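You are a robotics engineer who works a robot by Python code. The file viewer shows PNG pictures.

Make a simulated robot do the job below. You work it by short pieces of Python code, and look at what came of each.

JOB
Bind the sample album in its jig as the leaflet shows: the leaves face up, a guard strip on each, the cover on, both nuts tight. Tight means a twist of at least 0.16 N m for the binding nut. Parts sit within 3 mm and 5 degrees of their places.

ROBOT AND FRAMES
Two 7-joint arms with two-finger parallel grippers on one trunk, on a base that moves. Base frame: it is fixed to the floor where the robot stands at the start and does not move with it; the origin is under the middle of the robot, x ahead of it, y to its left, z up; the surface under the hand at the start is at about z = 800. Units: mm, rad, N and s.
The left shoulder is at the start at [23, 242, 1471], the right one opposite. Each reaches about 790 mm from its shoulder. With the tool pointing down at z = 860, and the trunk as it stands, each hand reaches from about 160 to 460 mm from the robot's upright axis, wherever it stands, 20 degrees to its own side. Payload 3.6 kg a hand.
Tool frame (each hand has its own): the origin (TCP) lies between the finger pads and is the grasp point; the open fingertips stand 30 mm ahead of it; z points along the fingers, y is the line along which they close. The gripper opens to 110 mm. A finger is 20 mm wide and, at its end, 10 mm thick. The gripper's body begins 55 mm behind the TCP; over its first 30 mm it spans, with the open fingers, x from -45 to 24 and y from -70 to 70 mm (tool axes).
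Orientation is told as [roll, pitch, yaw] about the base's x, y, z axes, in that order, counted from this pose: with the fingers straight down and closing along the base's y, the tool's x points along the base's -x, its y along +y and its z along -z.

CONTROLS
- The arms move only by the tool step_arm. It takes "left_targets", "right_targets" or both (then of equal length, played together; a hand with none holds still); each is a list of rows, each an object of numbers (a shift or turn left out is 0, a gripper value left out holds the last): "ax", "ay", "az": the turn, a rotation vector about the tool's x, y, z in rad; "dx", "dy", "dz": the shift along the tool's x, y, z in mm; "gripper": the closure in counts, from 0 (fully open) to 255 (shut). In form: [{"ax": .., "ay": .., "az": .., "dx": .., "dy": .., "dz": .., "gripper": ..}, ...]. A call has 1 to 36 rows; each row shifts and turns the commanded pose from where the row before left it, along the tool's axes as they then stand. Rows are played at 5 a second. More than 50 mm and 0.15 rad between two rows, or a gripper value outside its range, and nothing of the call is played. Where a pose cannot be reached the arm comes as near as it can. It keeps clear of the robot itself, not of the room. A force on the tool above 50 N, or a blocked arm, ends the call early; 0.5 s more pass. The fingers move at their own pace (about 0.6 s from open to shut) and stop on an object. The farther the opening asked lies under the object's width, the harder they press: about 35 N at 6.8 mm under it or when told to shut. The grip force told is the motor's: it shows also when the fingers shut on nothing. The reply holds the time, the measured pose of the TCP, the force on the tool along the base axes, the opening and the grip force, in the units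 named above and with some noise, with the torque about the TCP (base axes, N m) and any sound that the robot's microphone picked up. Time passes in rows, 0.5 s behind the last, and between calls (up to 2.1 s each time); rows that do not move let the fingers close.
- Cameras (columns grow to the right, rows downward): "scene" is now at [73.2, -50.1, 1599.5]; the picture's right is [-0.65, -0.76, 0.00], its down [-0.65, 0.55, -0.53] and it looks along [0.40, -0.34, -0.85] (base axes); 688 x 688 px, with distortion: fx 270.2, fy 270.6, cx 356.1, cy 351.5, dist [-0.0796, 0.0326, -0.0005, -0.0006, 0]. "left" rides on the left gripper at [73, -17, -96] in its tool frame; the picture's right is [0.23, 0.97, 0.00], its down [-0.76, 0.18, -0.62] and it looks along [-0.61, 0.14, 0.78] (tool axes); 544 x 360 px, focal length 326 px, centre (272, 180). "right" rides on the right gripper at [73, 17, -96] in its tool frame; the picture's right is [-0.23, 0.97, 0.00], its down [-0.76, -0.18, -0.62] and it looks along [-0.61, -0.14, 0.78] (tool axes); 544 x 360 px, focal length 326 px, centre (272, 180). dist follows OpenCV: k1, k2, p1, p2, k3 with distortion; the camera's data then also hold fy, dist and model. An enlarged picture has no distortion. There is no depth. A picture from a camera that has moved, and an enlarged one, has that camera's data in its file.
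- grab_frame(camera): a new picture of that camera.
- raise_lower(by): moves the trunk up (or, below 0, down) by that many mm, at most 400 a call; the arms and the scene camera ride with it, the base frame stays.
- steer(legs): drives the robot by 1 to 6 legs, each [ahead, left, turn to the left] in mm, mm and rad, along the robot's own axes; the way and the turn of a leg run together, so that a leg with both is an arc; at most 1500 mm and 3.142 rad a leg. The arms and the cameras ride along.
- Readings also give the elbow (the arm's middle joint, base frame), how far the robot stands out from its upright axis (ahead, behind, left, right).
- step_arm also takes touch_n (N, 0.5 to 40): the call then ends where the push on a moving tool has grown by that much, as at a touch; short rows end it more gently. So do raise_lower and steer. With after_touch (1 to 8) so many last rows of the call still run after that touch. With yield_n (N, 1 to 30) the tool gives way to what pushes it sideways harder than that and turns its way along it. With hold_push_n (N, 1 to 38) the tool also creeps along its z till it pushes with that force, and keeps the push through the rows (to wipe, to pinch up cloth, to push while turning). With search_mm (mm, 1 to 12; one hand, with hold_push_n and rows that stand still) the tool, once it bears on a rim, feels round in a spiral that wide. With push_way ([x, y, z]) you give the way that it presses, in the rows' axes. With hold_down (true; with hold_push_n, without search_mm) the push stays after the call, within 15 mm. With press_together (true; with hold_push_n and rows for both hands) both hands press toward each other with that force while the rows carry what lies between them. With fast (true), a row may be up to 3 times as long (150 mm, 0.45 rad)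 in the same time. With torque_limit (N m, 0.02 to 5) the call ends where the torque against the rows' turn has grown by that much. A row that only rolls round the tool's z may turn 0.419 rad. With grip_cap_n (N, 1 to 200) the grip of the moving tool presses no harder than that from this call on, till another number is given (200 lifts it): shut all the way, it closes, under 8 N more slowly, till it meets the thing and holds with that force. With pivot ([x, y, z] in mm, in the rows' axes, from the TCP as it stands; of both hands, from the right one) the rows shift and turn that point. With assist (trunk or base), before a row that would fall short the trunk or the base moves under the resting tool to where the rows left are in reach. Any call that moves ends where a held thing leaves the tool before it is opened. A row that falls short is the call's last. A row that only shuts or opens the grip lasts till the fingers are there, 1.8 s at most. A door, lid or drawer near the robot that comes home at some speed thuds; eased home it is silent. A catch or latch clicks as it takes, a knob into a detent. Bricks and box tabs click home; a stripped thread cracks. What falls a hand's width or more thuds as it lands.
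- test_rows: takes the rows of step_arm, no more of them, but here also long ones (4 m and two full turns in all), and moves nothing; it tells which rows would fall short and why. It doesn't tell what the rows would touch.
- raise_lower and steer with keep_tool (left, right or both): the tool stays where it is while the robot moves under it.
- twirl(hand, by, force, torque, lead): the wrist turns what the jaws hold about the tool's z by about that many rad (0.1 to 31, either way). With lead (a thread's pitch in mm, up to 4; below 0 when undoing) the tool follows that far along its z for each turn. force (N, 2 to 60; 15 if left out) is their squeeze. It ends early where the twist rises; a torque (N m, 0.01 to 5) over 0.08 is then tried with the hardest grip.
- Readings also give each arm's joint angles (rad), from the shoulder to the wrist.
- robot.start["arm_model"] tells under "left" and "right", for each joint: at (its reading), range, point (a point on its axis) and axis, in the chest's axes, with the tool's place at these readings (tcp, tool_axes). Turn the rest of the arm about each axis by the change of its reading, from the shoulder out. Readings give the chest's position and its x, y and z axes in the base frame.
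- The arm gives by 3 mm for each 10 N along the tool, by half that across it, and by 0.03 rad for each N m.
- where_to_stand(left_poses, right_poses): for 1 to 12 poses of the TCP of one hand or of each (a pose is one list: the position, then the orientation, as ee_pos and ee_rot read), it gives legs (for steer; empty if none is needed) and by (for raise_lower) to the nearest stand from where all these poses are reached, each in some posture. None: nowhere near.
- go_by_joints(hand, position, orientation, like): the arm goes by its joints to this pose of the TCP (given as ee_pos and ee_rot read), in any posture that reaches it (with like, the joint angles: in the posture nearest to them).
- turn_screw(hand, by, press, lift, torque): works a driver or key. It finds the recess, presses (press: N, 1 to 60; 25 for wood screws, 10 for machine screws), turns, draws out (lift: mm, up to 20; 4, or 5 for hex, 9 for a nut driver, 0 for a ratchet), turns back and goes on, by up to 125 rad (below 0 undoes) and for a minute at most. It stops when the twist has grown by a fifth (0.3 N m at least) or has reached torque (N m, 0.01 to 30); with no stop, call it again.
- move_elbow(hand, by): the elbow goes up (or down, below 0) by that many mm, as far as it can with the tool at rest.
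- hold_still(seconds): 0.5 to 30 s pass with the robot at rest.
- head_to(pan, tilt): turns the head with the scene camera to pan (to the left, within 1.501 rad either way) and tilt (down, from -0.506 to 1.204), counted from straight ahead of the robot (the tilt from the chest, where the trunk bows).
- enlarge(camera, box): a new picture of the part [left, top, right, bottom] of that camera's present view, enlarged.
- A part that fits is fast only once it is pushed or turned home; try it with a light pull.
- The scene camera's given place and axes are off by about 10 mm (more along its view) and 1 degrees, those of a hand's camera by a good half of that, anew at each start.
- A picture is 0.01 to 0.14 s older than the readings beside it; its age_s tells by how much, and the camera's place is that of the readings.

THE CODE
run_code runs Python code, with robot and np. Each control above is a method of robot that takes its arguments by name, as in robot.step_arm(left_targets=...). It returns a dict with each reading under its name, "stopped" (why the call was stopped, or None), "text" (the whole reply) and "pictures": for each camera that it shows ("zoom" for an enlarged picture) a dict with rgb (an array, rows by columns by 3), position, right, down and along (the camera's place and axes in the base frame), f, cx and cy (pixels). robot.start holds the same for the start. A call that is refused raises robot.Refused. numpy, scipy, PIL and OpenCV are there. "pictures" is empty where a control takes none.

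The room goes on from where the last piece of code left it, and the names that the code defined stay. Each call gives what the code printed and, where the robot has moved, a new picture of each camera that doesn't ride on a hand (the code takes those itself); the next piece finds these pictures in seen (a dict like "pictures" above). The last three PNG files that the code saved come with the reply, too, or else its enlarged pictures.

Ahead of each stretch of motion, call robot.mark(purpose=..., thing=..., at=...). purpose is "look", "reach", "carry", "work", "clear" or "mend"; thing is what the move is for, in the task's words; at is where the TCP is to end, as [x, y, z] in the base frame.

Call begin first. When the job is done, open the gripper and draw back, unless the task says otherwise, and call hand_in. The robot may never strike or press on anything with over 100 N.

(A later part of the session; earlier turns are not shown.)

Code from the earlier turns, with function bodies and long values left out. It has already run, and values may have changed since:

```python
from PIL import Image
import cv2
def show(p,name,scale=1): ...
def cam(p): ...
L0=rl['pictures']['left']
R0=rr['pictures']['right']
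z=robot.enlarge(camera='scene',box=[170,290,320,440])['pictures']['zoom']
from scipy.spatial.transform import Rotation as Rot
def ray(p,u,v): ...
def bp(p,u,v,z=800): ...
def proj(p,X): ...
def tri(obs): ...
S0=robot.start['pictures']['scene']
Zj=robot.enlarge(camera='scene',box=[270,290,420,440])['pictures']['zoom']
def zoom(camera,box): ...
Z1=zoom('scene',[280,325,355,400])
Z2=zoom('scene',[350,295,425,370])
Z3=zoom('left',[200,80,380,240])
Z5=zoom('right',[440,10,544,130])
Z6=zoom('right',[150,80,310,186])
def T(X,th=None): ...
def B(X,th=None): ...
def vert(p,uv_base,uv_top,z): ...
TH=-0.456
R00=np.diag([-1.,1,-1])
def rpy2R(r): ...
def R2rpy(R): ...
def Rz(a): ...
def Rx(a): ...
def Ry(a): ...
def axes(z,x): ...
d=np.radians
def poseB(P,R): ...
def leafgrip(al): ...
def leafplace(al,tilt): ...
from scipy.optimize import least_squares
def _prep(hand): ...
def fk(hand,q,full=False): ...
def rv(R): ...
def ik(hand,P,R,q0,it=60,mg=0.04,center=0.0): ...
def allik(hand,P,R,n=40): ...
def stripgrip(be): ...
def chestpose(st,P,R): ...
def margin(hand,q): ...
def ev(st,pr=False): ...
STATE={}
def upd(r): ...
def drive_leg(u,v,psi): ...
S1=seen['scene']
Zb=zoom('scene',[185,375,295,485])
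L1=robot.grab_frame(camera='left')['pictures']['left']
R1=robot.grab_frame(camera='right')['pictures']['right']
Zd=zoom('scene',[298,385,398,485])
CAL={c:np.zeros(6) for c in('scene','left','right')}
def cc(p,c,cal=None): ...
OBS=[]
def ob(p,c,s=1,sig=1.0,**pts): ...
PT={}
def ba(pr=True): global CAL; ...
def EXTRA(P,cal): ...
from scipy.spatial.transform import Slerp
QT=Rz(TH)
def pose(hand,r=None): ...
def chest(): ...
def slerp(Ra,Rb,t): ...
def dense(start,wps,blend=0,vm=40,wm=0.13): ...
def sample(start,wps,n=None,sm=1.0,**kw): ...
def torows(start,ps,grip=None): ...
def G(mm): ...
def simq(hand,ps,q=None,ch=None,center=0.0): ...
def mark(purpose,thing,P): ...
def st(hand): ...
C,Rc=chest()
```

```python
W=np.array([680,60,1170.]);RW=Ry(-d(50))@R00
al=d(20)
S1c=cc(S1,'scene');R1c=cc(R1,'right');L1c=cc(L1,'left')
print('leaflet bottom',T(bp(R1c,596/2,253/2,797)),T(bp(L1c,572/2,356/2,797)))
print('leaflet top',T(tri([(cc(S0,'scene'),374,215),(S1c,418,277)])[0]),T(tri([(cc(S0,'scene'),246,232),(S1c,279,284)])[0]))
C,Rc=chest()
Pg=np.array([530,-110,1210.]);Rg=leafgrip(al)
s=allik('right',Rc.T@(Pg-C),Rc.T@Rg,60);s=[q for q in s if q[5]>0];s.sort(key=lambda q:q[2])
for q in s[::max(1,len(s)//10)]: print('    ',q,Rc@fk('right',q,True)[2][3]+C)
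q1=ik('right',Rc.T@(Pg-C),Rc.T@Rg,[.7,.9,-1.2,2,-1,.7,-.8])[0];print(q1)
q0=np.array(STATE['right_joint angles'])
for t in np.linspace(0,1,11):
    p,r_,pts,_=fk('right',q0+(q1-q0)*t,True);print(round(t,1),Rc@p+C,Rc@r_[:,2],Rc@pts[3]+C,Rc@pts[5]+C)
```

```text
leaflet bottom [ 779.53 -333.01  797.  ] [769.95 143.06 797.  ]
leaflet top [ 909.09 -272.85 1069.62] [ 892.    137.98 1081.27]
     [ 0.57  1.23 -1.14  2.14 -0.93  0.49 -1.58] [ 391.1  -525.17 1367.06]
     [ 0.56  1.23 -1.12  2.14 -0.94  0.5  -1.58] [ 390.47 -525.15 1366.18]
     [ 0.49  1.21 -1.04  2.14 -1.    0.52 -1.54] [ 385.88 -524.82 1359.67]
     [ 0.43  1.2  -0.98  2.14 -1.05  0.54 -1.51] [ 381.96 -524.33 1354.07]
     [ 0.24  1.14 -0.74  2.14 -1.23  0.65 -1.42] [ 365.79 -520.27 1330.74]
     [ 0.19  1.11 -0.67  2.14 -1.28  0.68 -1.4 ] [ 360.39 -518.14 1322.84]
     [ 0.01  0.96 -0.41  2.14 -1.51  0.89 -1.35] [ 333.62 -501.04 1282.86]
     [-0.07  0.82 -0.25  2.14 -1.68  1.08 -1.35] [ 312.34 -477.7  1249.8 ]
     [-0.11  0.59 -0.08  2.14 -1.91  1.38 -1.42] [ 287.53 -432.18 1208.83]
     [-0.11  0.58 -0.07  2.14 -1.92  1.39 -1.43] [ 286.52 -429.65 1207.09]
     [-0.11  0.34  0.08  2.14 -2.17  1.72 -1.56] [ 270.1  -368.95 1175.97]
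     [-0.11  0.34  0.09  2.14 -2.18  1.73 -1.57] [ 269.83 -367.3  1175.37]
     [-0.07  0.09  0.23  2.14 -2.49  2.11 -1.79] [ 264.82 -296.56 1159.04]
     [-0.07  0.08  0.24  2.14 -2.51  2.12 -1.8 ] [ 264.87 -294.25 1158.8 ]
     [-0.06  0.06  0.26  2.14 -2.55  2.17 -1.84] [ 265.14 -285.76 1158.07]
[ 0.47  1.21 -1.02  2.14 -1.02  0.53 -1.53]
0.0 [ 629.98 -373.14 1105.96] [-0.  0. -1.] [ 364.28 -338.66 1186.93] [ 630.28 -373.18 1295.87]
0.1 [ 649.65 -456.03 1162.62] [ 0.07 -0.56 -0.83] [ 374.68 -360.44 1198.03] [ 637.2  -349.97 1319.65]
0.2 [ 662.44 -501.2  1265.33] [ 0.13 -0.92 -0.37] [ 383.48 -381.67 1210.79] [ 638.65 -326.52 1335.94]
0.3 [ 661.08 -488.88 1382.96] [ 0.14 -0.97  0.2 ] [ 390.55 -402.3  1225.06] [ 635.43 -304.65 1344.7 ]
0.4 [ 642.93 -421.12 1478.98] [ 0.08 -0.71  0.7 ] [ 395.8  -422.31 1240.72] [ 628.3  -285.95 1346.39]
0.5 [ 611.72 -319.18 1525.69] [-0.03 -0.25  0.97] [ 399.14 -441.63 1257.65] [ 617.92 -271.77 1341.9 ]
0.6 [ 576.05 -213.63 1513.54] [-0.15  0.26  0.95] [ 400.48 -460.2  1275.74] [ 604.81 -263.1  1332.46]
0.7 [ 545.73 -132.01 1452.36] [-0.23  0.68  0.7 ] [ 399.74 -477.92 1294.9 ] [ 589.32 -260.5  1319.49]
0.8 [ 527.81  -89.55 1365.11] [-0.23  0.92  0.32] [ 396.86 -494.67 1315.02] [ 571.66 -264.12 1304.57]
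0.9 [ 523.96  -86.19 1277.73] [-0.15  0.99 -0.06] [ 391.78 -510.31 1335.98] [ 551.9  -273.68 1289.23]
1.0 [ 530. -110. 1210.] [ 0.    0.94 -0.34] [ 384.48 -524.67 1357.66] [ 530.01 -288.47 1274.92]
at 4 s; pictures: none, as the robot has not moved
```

```python
def run(hand,ps,grip=None,start=None,quiet=False,**kw):
    rows=torows(start or pose(hand),ps,grip)
    r=upd(robot.step_arm(**{hand+'_targets':rows},**kw))
    extra=[l for l in r['text'].split('\n') if not any(l.startswith(k) for k in('t:','left_','right_','trunk travel','robot x','stands out','chest ','head pan'))]
    if r['stopped'] or extra: print('STOP:',r['stopped'],extra)
    if not quiet: st(hand)
    return r
def ori(R): return [float(x) for x in R2rpy(QT@R)]
def fl(x): return [float(v) for v in x]
mark('clear','room for the red leaf',W)
r=run('left',sample(pose('left'),[(W,RW)]),grip={0:G(52)})
Pg=np.array([530,-110,1210.])
mark('reach','red leaf',Pg)
try:
    r=upd(robot.go_by_joints(hand='right',position=fl(B(Pg)),orientation=ori(leafgrip(al)),like=fl(q1)));print(r['text'])
except robot.Refused as e: print('refused',e)
st('right')
```

```text
STOP: None ["left joints allow a turn about the tool's z of: [5.585, -2.094]"]
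left P [ 681.8    59.41 1171.4 ] z [ 0.76 -0.   -0.65] x [-0.65 -0.   -0.76] gap 52.5 gf 0.0 F [ 0.22 -0.23 -0.4 ] q [ 0.87  0.23 -1.28  1.66  0.56 -1.53  1.58] elbow [ 380.61  300.85 1274.4 ]
t: 10.2
left_ee_pos: [638.0, -247.0, 1171.2]
left_ee_rot: [-0.006, -0.869, -0.45]
left_ft_force: [-0.1, -0.1, 0.7]
left_torque: [-0.01, 0.06, 0.03]
left_finger_gap: 52.5
left_finger_force: 0.0
left_joint angles: [0.866, 0.227, -1.283, 1.662, 0.56, -1.532, 1.587]
left_elbow: [475.3, 108.0, 1275.0]
right_ee_pos: [427.8, -333.1, 1208.9]
right_ee_rot: [-0.002, 1.222, -2.025]
right_ft_force: [-0.2, 0.3, -0.1]
right_torque: [0.02, 0.0, -0.02]
right_finger_gap: 109.9
right_finger_force: 0.1
right_joint angles: [0.428, 1.203, -0.974, 2.14, -1.042, 0.552, -1.527]
right_elbow: [112.0, -640.1, 1354.3]
trunk travel left (down, up): [-584.0, 179.0]
robot x, y, heading: [148.2, -109.2, -0.246]
stands out: [544.0, 314.0, 347.0, 598.0]
chest position: [152.4, -109.0, 1470.8]
chest axes: [[0.97, -0.2431, -0.0093], [0.2431, 0.97, 0.0001], [0.009, -0.0024, 1.0]]
head pan, tilt: [-0.3, 0.951]
right P [ 530.77 -110.68 1208.9 ] z [-0.    0.94 -0.34] x [-0.    0.34  0.94] gap 109.9 gf 0.1 F [-0.31  0.18 -0.1 ] q [ 0.43  1.2  -0.97  2.14 -1.04  0.55 -1.53] elbow [ 382.43 -525.37 1354.3 ]
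at 10 s; pictures: scene
```

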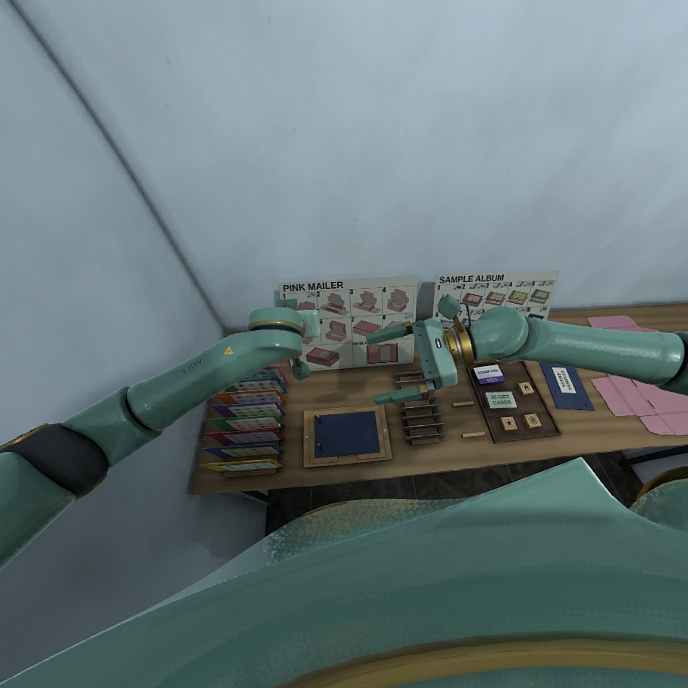

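```python
S2=seen['scene']
Ze=zoom('scene',[440,350,600,510])
Zf=zoom('scene',[540,300,688,460])
Zg=zoom('scene',[190,310,320,440])
```

```text
at 10 s; pictures: 043_zoom.png, 044_zoom.png, 045_zoom.png
```

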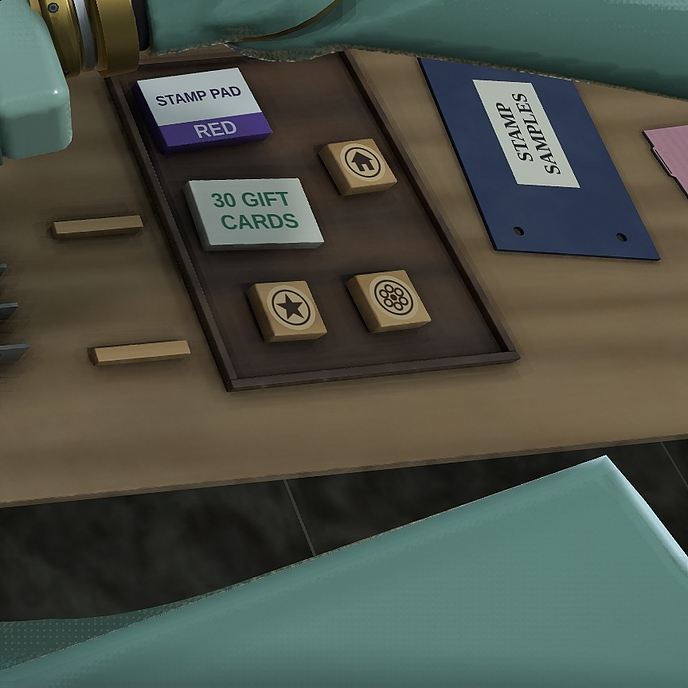

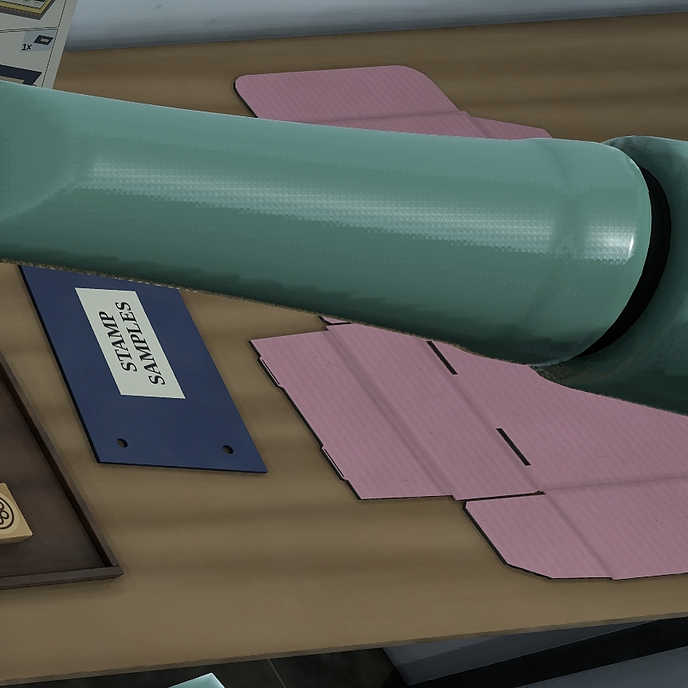

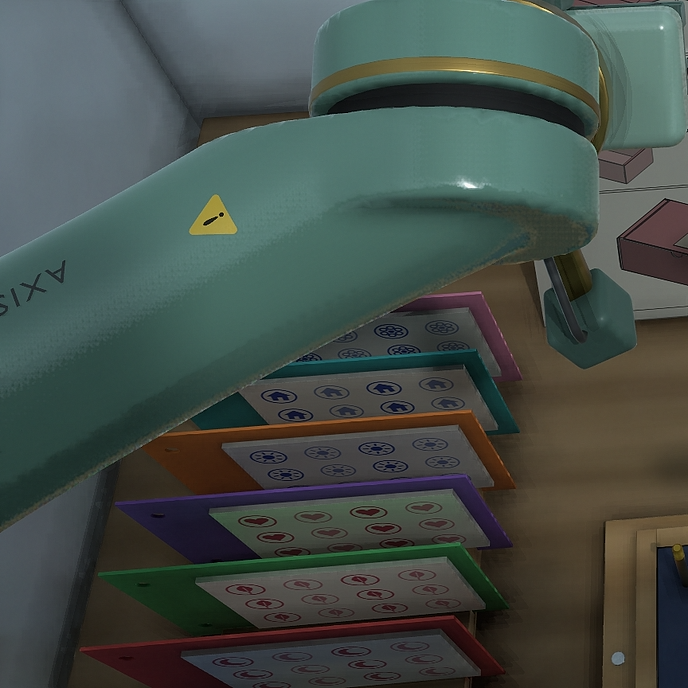

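```python
def grab(c): return robot.grab_frame(camera=c)['pictures'][c]
L2=grab('left');R2=grab('right')
show(L2,'l.png',2);show(R2,'r.png',2)
Zh=zoom('scene',[395,310,455,370]);show(Zh,'z.png')
```

```text
at 10 s; pictures: l.png, r.png, z.png
```

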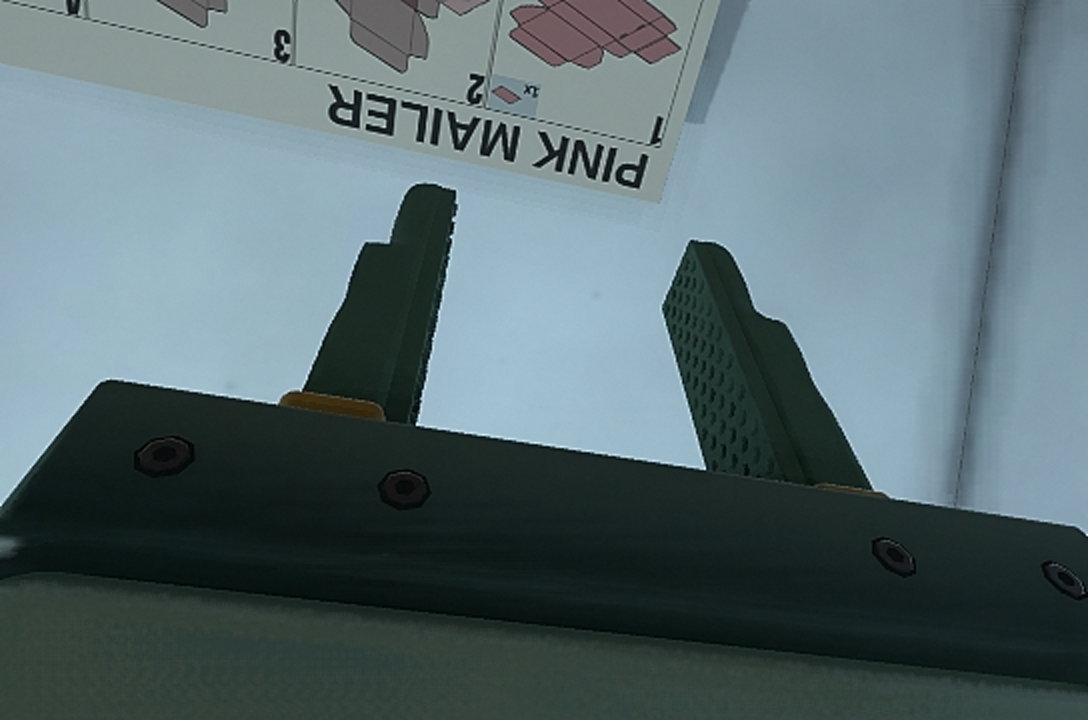

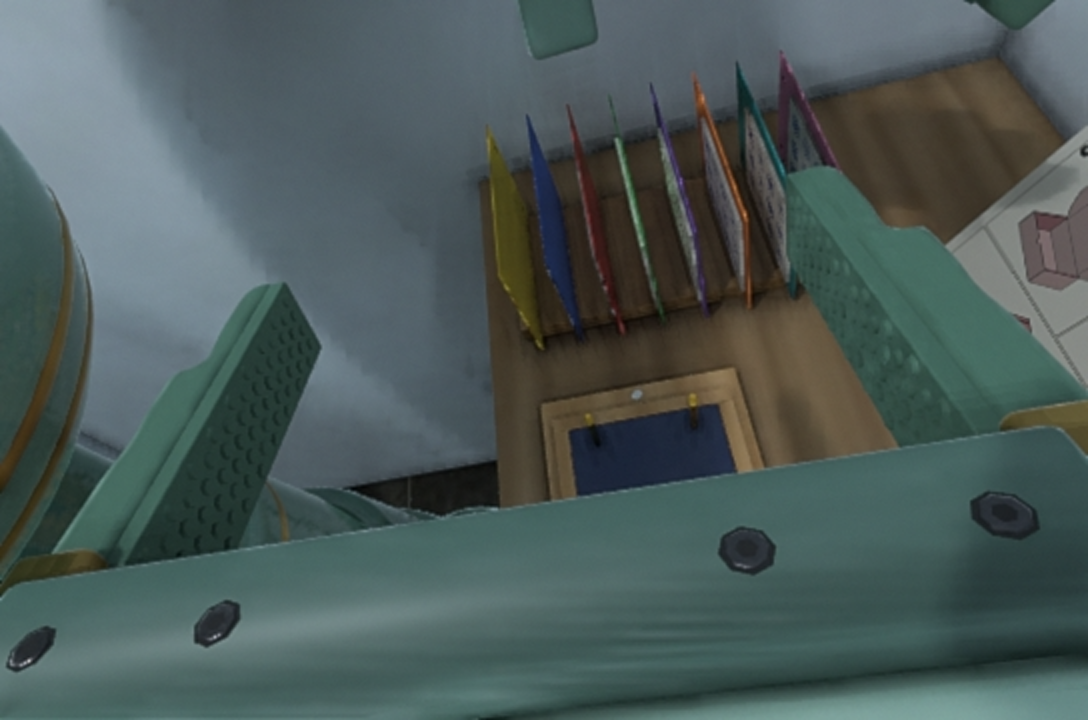

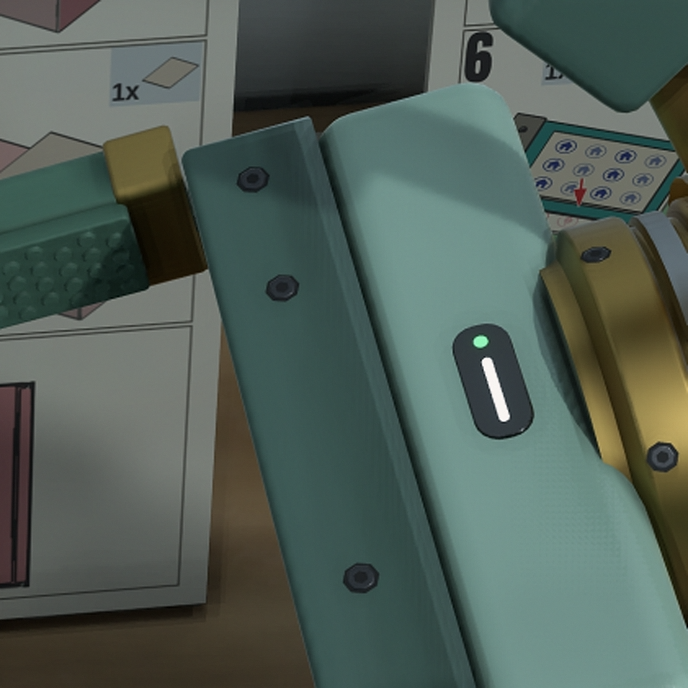

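```python
Zr1=zoom('right',[225,10,465,170])
Zr2=zoom('right',[255,135,405,235])
Zs1=zoom('scene',[295,395,365,465])
show(Zr1,'a.png',2);show(Zr2,'b.png',2);show(Zs1,'c.png')
```

```text
at 10 s; pictures: a.png, b.png, c.png
```

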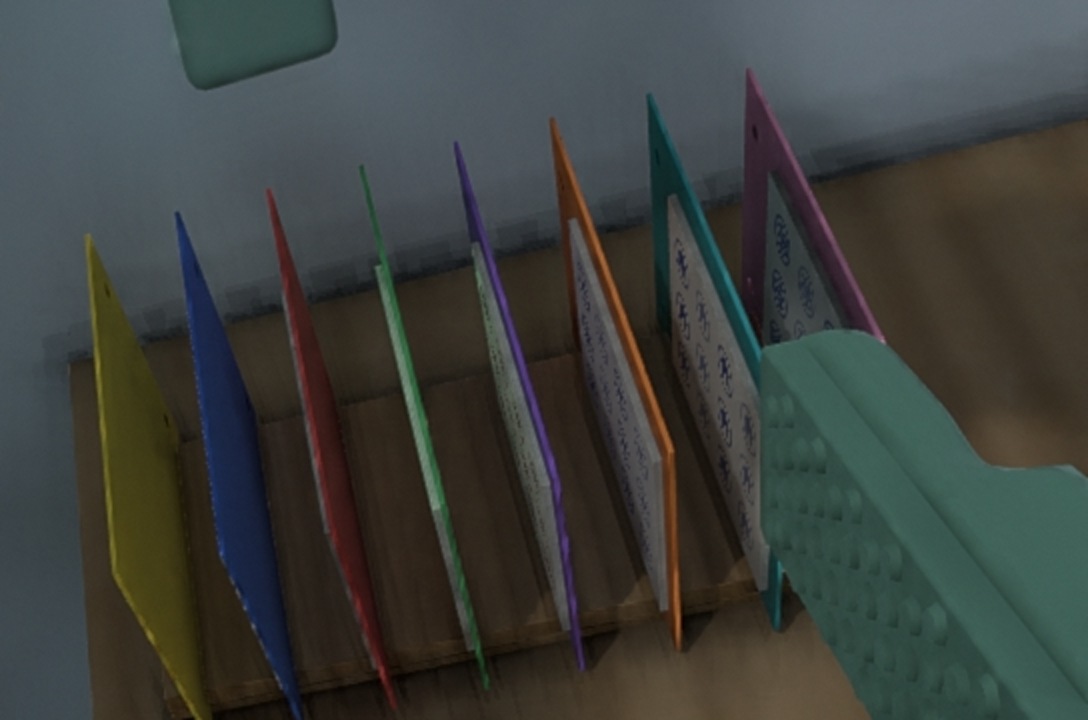

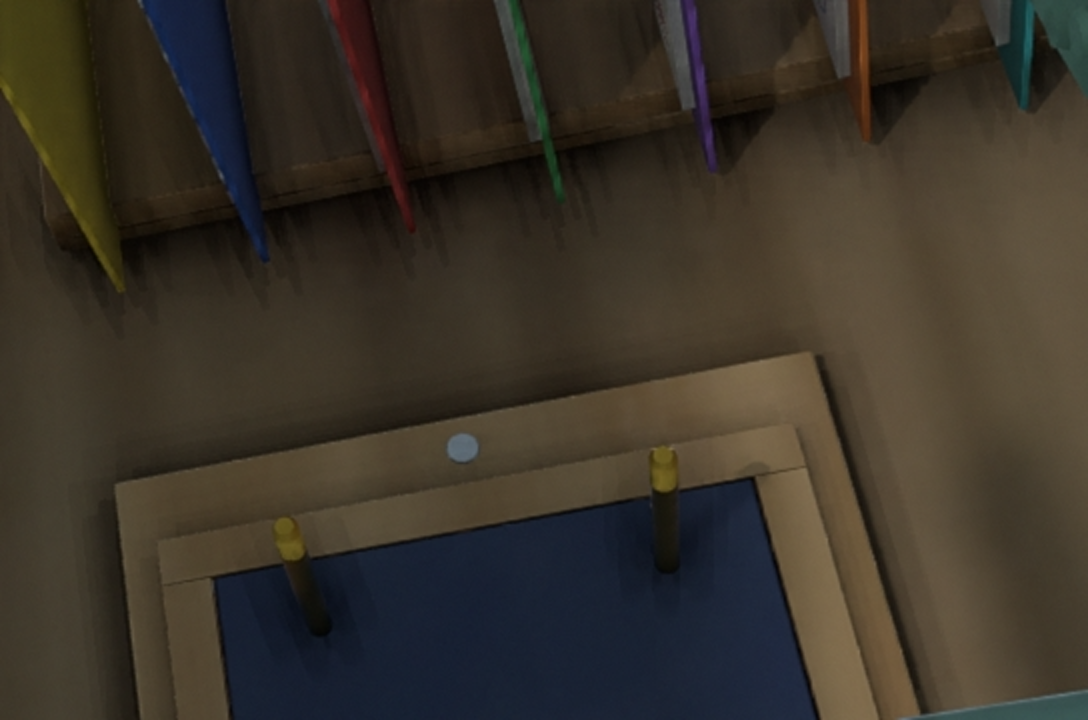

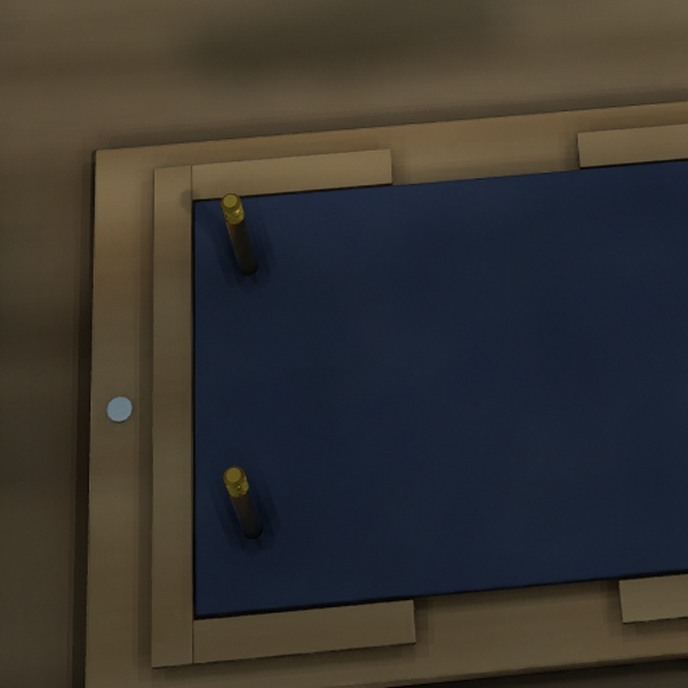

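```python
def intool(p,r,hand):
    P=np.array(r[hand+'_ee_pos']);R=rpy2R(r[hand+'_ee_rot']);q=cam(p)
    q['position']=R.T@(p['position']-P)
    for k in('right','down','along'): q[k]=R.T@p[k]
    return q
MOUNT={}
for h in('left','right'):
    L=[]
    for i in range(6):
        r=robot.grab_frame(camera=h);L.append(intool(r['pictures'][h],r,h))
    m=dict(L[0])
    for k in('position','right','down','along'): m[k]=np.mean([x[k] for x in L],0)
    MOUNT[h]=m;print(h,{k:np.round(m[k],4).tolist() for k in('position','right','down','along')},np.std([x['position'] for x in L],0))
for h,pts in(('left',[(10,-55),(-10,-55),(10,55),(-10,55),(10,-26.25),(-10,-26.25),(10,26.25),(-10,26.25)]),('right',[(10,-55),(-10,-55),(10,55),(-10,55)])):
    print(h,proj(cc(MOUNT[h],h),[(x,y,30) for x,y in pts])*2+.5)
Zt1=zoom('left',[180,80,260,170]);Zt2=zoom('left',[300,100,400,180]);Zt3=zoom('right',[100,125,200,200]);Zt4=zoom('right',[360,70,460,150])
im=np.vstack([np.hstack([Zt1['rgb'],Zt2['rgb']]),np.hstack([Zt3['rgb'],Zt4['rgb']])])
Image.fromarray((255*(im/255.)**.6).astype(np.uint8)).save('a.png')
```

```text
Traceback (most recent call last):
  File "code22", line 11, in <module>
    r=robot.grab_frame(camera=h);L.append(intool(r['pictures'][h],r,h))
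                                          ~~~~~~^^^^^^^^^^^^^^^^^^^^^^
  File "code22", line 3, in intool
    P=np.array(r[hand+'_ee_pos']);R=rpy2R(r[hand+'_ee_rot']);q=cam(p)
               ~^^^^^^^^^^^^^^^^
KeyError: 'left_ee_pos'
at 10 s; pictures: none, as the robot has not moved
```

```python
print(robot.grab_frame(camera='left').keys())
MOUNT={}
for h,ps in(('left',[(L0,robot.start),(L2,STATE)]),('right',[(R0,robot.start),(R2,STATE)])):
    L=[intool(p,r,h) for p,r in ps]+[intool(grab(h),STATE,h) for i in range(3)]
    for x in L: print(h,{k:np.round(x[k],4).tolist() for k in('position','right','down','along')})
    m=dict(L[0])
    for k in('position','right','down','along'): m[k]=np.mean([x[k] for x in L],0)
    MOUNT[h]=m
for h,pts in(('left',[(10,-55),(-10,-55),(10,55),(-10,55),(10,-26.25),(-10,-26.25),(10,26.25),(-10,26.25)]),('right',[(10,-55),(-10,-55),(10,55),(-10,55)])):
    print(h,proj(cc(MOUNT[h],h),[(x,y,30) for x,y in pts])*2+.5)
Zt1=zoom('left',[180,80,260,170]);Zt2=zoom('left',[300,100,400,180]);Zt3=zoom('right',[100,125,200,200]);Zt4=zoom('right',[360,70,460,150])
im=np.vstack([np.hstack([Zt1['rgb'],Zt2['rgb']]),np.hstack([Zt3['rgb'],Zt4['rgb']])])
Image.fromarray((255*(im/255.)**.6).astype(np.uint8)).save('a.png')
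```

```text
dict_keys(['stopped', 'text', 'taken', 'pictures'])
left {'position': [75.8936, -15.8, -96.7484], 'right': [0.2277, 0.9737, -0.0009], 'down': [-0.7609, 0.1773, -0.6243], 'along': [-0.6078, 0.143, 0.7812]}
left {'position': [73.7046, -15.7858, -96.2328], 'right': [0.2273, 0.9739, 0.0012], 'down': [-0.7626, 0.1787, -0.6218], 'along': [-0.6056, 0.1404, 0.7833]}
left {'position': [73.7046, -15.7858, -96.2328], 'right': [0.2273, 0.9739, 0.0012], 'down': [-0.7626, 0.1787, -0.6218], 'along': [-0.6056, 0.1404, 0.7833]}
left {'position': [73.7046, -15.7858, -96.2328], 'right': [0.2273, 0.9739, 0.0012], 'down': [-0.7626, 0.1787, -0.6218], 'along': [-0.6056, 0.1404, 0.7833]}
left {'position': [73.7046, -15.7858, -96.2328], 'right': [0.2273, 0.9739, 0.0012], 'down': [-0.7626, 0.1787, -0.6218], 'along': [-0.6056, 0.1404, 0.7833]}
right {'position': [73.6818, 18.2737, -95.2], 'right': [-0.2277, 0.9738, -0.0006], 'down': [-0.7615, -0.1785, -0.623], 'along': [-0.6069, -0.1414, 0.7821]}
right {'position': [72.3526, 16.1078, -94.846], 'right': [-0.2282, 0.9736, -0.0016], 'down': [-0.7619, -0.1797, -0.6223], 'along': [-0.6062, -0.1407, 0.7828]}
right {'position': [72.3526, 16.1078, -94.846], 'right': [-0.2282, 0.9736, -0.0016], 'down': [-0.7619, -0.1797, -0.6223], 'along': [-0.6062, -0.1407, 0.7828]}
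right {'position': [72.3526, 16.1078, -94.846], 'right': [-0.2282, 0.9736, -0.0016], 'down': [-0.7619, -0.1797, -0.6223], 'along': [-0.6062, -0.1407, 0.7828]}
right {'position': [72.3526, 16.1078, -94.846], 'right': [-0.2282, 0.9736, -0.0016], 'down': [-0.7619, -0.1797, -0.6223], 'along': [-0.6062, -0.1407, 0.7828]}
left [[293.23 178.25]
 [293.95 259.84]
 [777.14 278.86]
 [742.15 345.21]
 [430.19 206.73]
 [420.03 283.86]
 [660.61 254.64]
 [633.53 324.52]]
right [[279.21 296.96]
 [318.46 364.2 ]
 [779.47 189.08]
 [780.59 272.68]]
at 10 s; pictures: a.png
```

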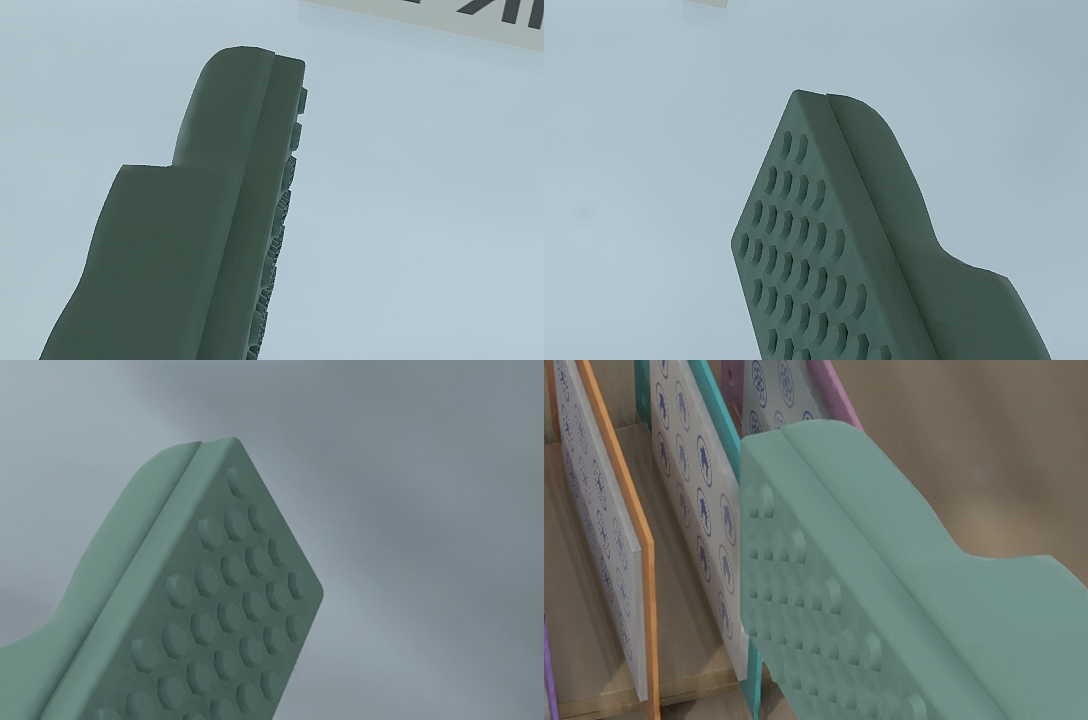

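```python
rec=[]
for i in range(5):
    r=upd(robot.hold_still(seconds=0.5));p=grab('right');p2=grab('left')
    print(r['right_ee_pos'],r['right_ee_rot'],p['position'],np.round(p['along'],4).tolist(),r['left_ee_pos'],p2['position'],r['chest position'])
    rec.append((intool(p,r,'right')['position'],intool(p2,r,'left')['position']))
print(np.mean(rec,0),np.std(rec,0))
```

```text
[427.7, -332.9, 1209.0] [-0.011, 1.223, -2.033] [ 414.4 -398.1 1309.3] [0.1024, 0.5382, -0.8365] [638.0, -247.0, 1171.3] [ 522.2 -208.  1177.1] [152.4, -109.0, 1470.8]
[427.7, -332.9, 1209.0] [-0.012, 1.223, -2.035] [ 413.9 -397.4 1309.8] [0.1032, 0.5391, -0.8359] [638.0, -247.0, 1171.3] [ 522.2 -208.  1177.1] [152.4, -109.0, 1470.8]
[427.7, -332.9, 1209.0] [-0.012, 1.223, -2.035] [ 413.9 -397.4 1309.8] [0.1032, 0.5391, -0.8359] [638.0, -247.0, 1171.3] [ 522.2 -208.  1177.1] [152.4, -109.0, 1470.8]
[427.7, -332.9, 1209.0] [-0.012, 1.223, -2.035] [ 413.9 -397.4 1309.8] [0.1032, 0.5391, -0.8359] [637.9, -247.0, 1171.3] [ 522.2 -208.1 1177.1] [152.4, -109.0, 1470.8]
[427.7, -332.9, 1209.0] [-0.012, 1.223, -2.035] [ 413.9 -397.4 1309.8] [0.1032, 0.5391, -0.8359] [637.9, -247.0, 1171.3] [ 522.2 -208.1 1177.1] [152.4, -109.0, 1470.8]
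[[ 72.88  15.55 -94.62]
 [ 73.8  -15.85 -96.2 ]] [[0.25 0.29 0.09]
 [0.04 0.02 0.05]]
at 13 s; pictures: scene
```

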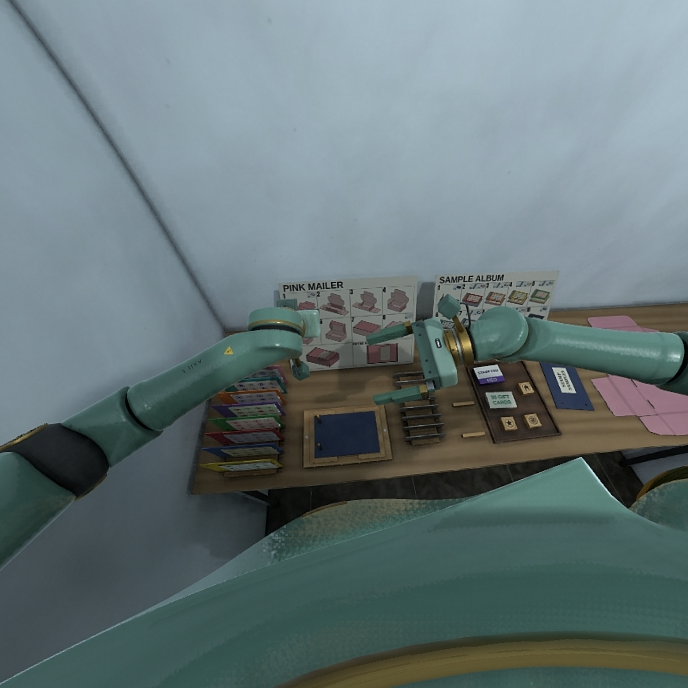

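```python
for h,sg in(('left',-1),('right',1)):
    m=MOUNT[h];m['position']=np.array([73.4,17.0*sg,-95.6]);m['right']=np.array([-.2277*sg,.9737,0]);a=np.array([-.6066,-.1418*sg,.7823]);m['along']=a/np.linalg.norm(a);m['down']=np.cross(m['along'],m['right'])
TOBS=[]
def tob(p,h,uv,sx,y,s=1,sig=1.5):
    q=dict(MOUNT[h]);q['f']=p['f'];q['cx']=p['cx'];q['cy']=p['cy'];TOBS.append((q,h,(np.array(uv)+.5)/s-.5,sx,y,sig))
tob(Zt1,'left',(305,60),1,-26.25);tob(Zt2,'left',(251,88),1,26.25);tob(Zt2,'left',(186,244),-1,26.25)
tob(L0,'left',(319,161),1,-55,2,.7);tob(L0,'left',(318,246),-1,-55,2,.7);tob(L0,'left',(806,263),1,55,2,.7);tob(L0,'left',(769,327),-1,55,2,.7)
tob(Zt3,'right',(235,75),1,-55);tob(Zt3,'right',(325,234),-1,-55);tob(Zt4,'right',(197,76),1,55);tob(Zt4,'right',(196,270),-1,55,sig=4)
PAD=dict(w=9.7,z=29.6,o=0.4)
def tres(cal,pad):
    out=[]
    for q,h,uv,sx,y,sig in TOBS:
        X=[sx*pad['w'],y+np.sign(y)*pad['o'],pad['z']];out.append((proj(cc(q,h,cal),X)[0]-uv)/np.hypot(sig,q['f']*.002))
    return np.concatenate(out)
def EXTRA(P,cal):
    return np.r_[[(P['sL'][2]-P['sR'][2])/.2,(P['pN'][2]-P['pF'][2])/.2,(P['cBL'][2]-P['cFL'][2])/.3,(P['cBL'][2]-P['cBR'][2])/.3,(np.linalg.norm(P['pN']-P['pF'])-80)/.3],tres(cal,PAD)]
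ob(Zr2,'right',s=2,sL=(462,448),pN=(286,526),pF=(663,456),cFL=(116,484),cBL=(811,352))
ob(Zs1,'scene',sL=(119,409),pN=(234,474),pF=(231,201),cBL=(96,151))
ob(Zr1,'right',s=2,l0=(114,572),l1=(221,552),l5=(669,449),m0=(88,235),m1=(178,213),m2=(269,189),m3=(362,166),m4=(457,143),m5=(552,118),m6=(650,95),m7=(749,69))
ob(Zb,'scene',sig=1.5,m0=(86,555),m1=(110,456),m2=(132,363),m3=(160,275))
ob(Zg,'scene',sig=1.5,m2=(80,649),m3=(99,573),m4=(116,503),l2=(447,618),l3=(462,544),l4=(468,475),l5=(471,411),l6=(476,350),l7=(481,292))
ob(L1,'left',s=2,sig=.7,m2=(1035,293),m3=(985,338),m7=(826,481))
ob(Z3,'left',m0=(374,278),m1=(331,311))
ba();print(tres(CAL,PAD).reshape(-1,2))
```

```text
scene [  0.97  -5.46  13.49  -8.44  -4.99 -17.54] [2.77 2.78 1.09 3.1  3.04 1.9 ]
left [-7.5   4.8  -5.2  -4.52 13.48 12.69] [0.36 0.31 0.48 1.43 1.85 1.76]
right [ 1.64  0.68 -1.21 -4.37  6.55  5.59] [0.3  0.31 0.42 1.11 1.   1.33]
cBL [629.05  95.24 805.88] [0.89 0.69 1.43]
cBR [ 634.17 -153.91  805.89] [0.84 0.74 1.45]
cFL [459.51  92.68 805.87] [0.72 0.76 1.43]
cFR [ 463.96 -156.93  806.14] [1.68 2.2  6.99]
l0 [456.93 147.97 924.75] [0.87 0.89 1.58]
l1 [494.51 148.14 922.96] [0.96 0.89 1.66]
l2 [534.43 151.1  920.67] [1.5  0.97 2.75]
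l3 [571.33 149.02 923.45] [1.55 0.81 2.44]
l4 [608.94 149.87 925.64] [2.97 1.18 4.87]
l5 [645.89 150.65 926.24] [1.37 0.86 1.98]
l6 [686.7  152.33 921.54] [3.4  0.85 4.55]
l7 [722.47 152.05 926.54] [4.18 0.92 4.89]
m0 [454.07 328.85 922.86] [1.29 1.38 1.81]
m1 [492.15 329.45 922.02] [1.36 1.29 1.74]
m2 [530.16 330.02 922.33] [1.26 1.4  1.79]
m3 [567.87 328.09 924.01] [1.56 1.59 2.02]
m4 [606.9  331.32 922.  ] [1.86 1.71 2.38]
m7 [719.13 328.28 924.42] [5.02 4.16 4.98]
pF [585.35  45.46 864.91] [0.53 0.62 1.12]
pN [505.53  44.1  864.93] [0.52 0.62 1.12]
s4L [ 635.21 -199.27  832.24] [0.9  0.52 1.69]
s4R [ 636.36 -319.27  833.34] [1.09 1.04 2.51]
s5L [ 665.82 -198.95  831.68] [1.06 0.55 1.79]
s5R [ 666.46 -318.69  833.31] [1.14 1.   2.38]
s6L [ 695.72 -198.54  831.76] [1.23 0.58 1.92]
s6R [ 695.75 -317.99  834.01] [1.34 1.11 2.5 ]
s7L [ 724.28 -197.79  832.75] [3.24 1.52 4.6 ]
s7R [ 726.65 -317.34  832.69] [1.47 1.15 2.52]
sL [544.87  85.31 807.21] [0.61 0.63 1.22]
sR [ 549.17 -147.19  807.2 ] [0.72 0.7  1.23]
  res left l1 [0.14 1.33] 1.7
  res left l2 [1.16 2.1 ] 3.2
  res right s4R [1.14 1.64] 2.3
  res right s5R [0.71 1.05] 1.5
  res scene l6 [-0.31  2.01] 1.6
  res scene m3 [-3.56  0.28] 1.8
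  res scene m3 [3.24 0.69] 2.0
  res scene l2 [ 4.7  -1.29] 2.7
  res left m7 [0.4  1.24] 2.2
[[ 0.09  0.29]
 [-0.58 -0.32]
 [-0.38 -0.45]
 [ 0.28  0.8 ]
 [ 0.04 -1.16]
 [-0.23 -0.02]
 [ 0.25  0.8 ]
 [ 0.01  0.76]
 [-0.07  0.53]
 [-0.4  -0.04]
 [-0.02 -2.07]]
at 13 s; pictures: none, as the robot has not moved
```

```python
R2c=cc(R2,'right')
for uv in [(92,290),(50,190),(75,435),(270,480),(340,488),(440,515),(497,508)]:
    o,dd=ray(R2c,uv[0]/2,uv[1]/2);o=T(o);dd=T(dd)
    print(uv,[ (o+dd*(v-o[1])/dd[1]).round(0).tolist() for v in(-60,0,60)], (o+dd*(300-o[2])/dd[2]).round(0))
print('edge',T(bp(R2c,499/2,500/2,800)),T(bp(R2c,480/2,181/2,800)))
S1c=cc(S1,'scene')
for uv in [(330,505),(400,499)]:
    print([T(bp(S1c,*uv,zz)) for zz in(600,800,1000,1200)])
```

```text
(92, 290) [[412.0, -60.0, 1199.0], [341.0, 0.0, 1142.0], [270.0, 60.0, 1085.0]] [-701.  885.  300.]
(50, 190) [[430.0, -60.0, 1230.0], [368.0, 0.0, 1190.0], [307.0, 60.0, 1149.0]] [-970. 1307.  300.]
(75, 435) [[344.0, -60.0, 1131.0], [238.0, 0.0, 1039.0], [132.0, 60.0, 948.0]] [-614.  483.  300.]
(270, 480) [[381.0, -60.0, 1066.0], [295.0, 0.0, 941.0], [209.0, 60.0, 815.0]] [-146.  306.  300.]
(340, 488) [[404.0, -60.0, 1045.0], [329.0, 0.0, 909.0], [254.0, 60.0, 772.0]] [ -4. 268. 300.]
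(440, 515) [[432.0, -60.0, 989.0], [372.0, 0.0, 823.0], [312.0, 60.0, 658.0]] [182. 190. 300.]
(497, 508) [[463.0, -60.0, 986.0], [419.0, 0.0, 819.0], [374.0, 60.0, 652.0]] [281. 187. 300.]
edge [415.64  13.49 800.  ] [412.06 394.1  800.  ]
[array([378.79,  35.78, 600.  ]), array([360.77,  21.13, 800.  ]), array([ 342.76,    6.48, 1000.  ]), array([ 324.75,   -8.17, 1200.  ])]
[array([ 379.42, -196.16,  600.  ]), array([ 361.28, -164.27,  800.  ]), array([ 343.14, -132.38, 1000.  ]), array([ 325.  , -100.49, 1200.  ])]
at 13 s; pictures: none, as the robot has not moved
```

```python
mark('reach','red leaf',[530,-110,970])
r=upd(robot.raise_lower(by=-240,keep_tool='left'));print(r['text'])
st('left');st('right');print(chest())
```

```text
t: 16.9
left_ee_pos: [637.8, -247.3, 1171.6]
left_ee_rot: [0.002, -0.874, -0.46]
left_ft_force: [-0.1, -0.2, 0.7]
left_torque: [-0.01, 0.01, 0.03]
left_finger_gap: 52.5
left_finger_force: 0.1
left_joint angles: [1.208, 0.04, -0.878, 1.946, 1.299, -2.482, 1.841]
left_elbow: [542.7, 34.3, 1101.9]
right_ee_pos: [427.1, -332.4, 969.5]
right_ee_rot: [-0.009, 1.223, -2.031]
right_ft_force: [1.0, 0.0, -0.1]
right_torque: [0.01, 0.0, 0.02]
right_finger_gap: 109.9
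right_finger_force: 0.1
right_joint angles: [0.234, 1.232, -0.728, 2.255, -1.157, 0.541, -1.463]
right_elbow: [113.4, -641.5, 1109.8]
trunk travel left (down, up): [-344.0, 419.0]
robot x, y, heading: [148.2, -109.2, -0.246]
stands out: [544.0, 314.0, 309.0, 604.0]
chest position: [187.1, -117.2, 1229.9]
chest axes: [[0.964, -0.2415, -0.1111], [0.2431, 0.97, 0.0002], [0.1077, -0.0272, 0.9938]]
head pan, tilt: [-0.3, 0.951]
left P [ 681.53   58.83 1171.6 ] z [ 0.77 -0.   -0.64] x [-0.64  0.   -0.77] gap 52.5 gf 0.1 F [-0.   -0.22  0.7 ] q [ 1.21  0.04 -0.88  1.95  1.3  -2.48  1.84] elbow [ 472.14  269.78 1101.9 ]
right P [ 529.84 -110.36  969.5 ] z [-0.01  0.94 -0.34] x [0.   0.34 0.94] gap 109.9 gf 0.1 F [ 0.9   0.44 -0.1 ] q [ 0.23  1.23 -0.73  2.25 -1.16  0.54 -1.46] elbow [ 384.3  -526.02 1109.8 ]
(array([ 219.59,  -22.83, 1229.9 ]), array([[ 0.97, -0.21,  0.11],
       [ 0.21,  0.98,  0.02],
       [-0.11,  0.  ,  0.99]]))
at 17 s; pictures: scene
```

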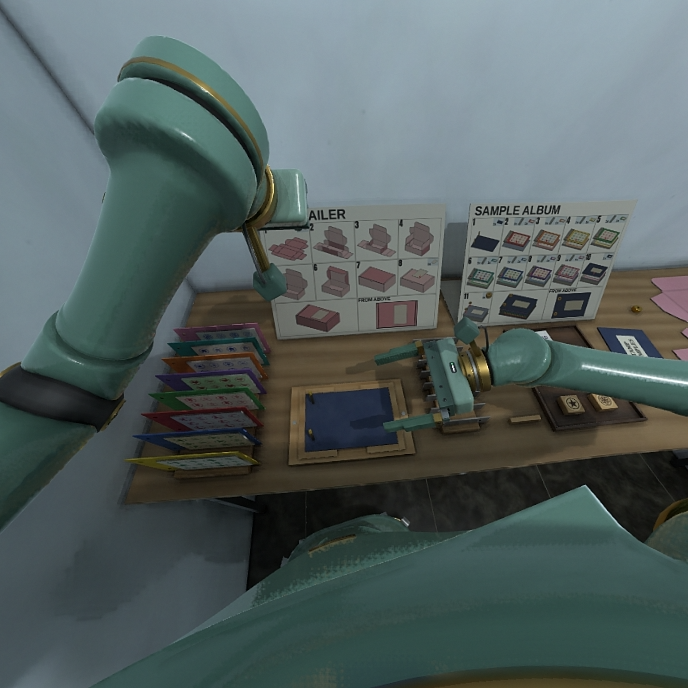

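```python
S3=seen['scene']
Zl=zoom('scene',[455,185,645,335])
Zm=zoom('scene',[280,370,400,480])
Zn=zoom('right',[150,60,450,300])
show(Zl,'a.png',1.5);show(Zm,'b.png');show(Zn,'c.png',2)
```

```text
at 17 s; pictures: a.png, b.png, c.png
```

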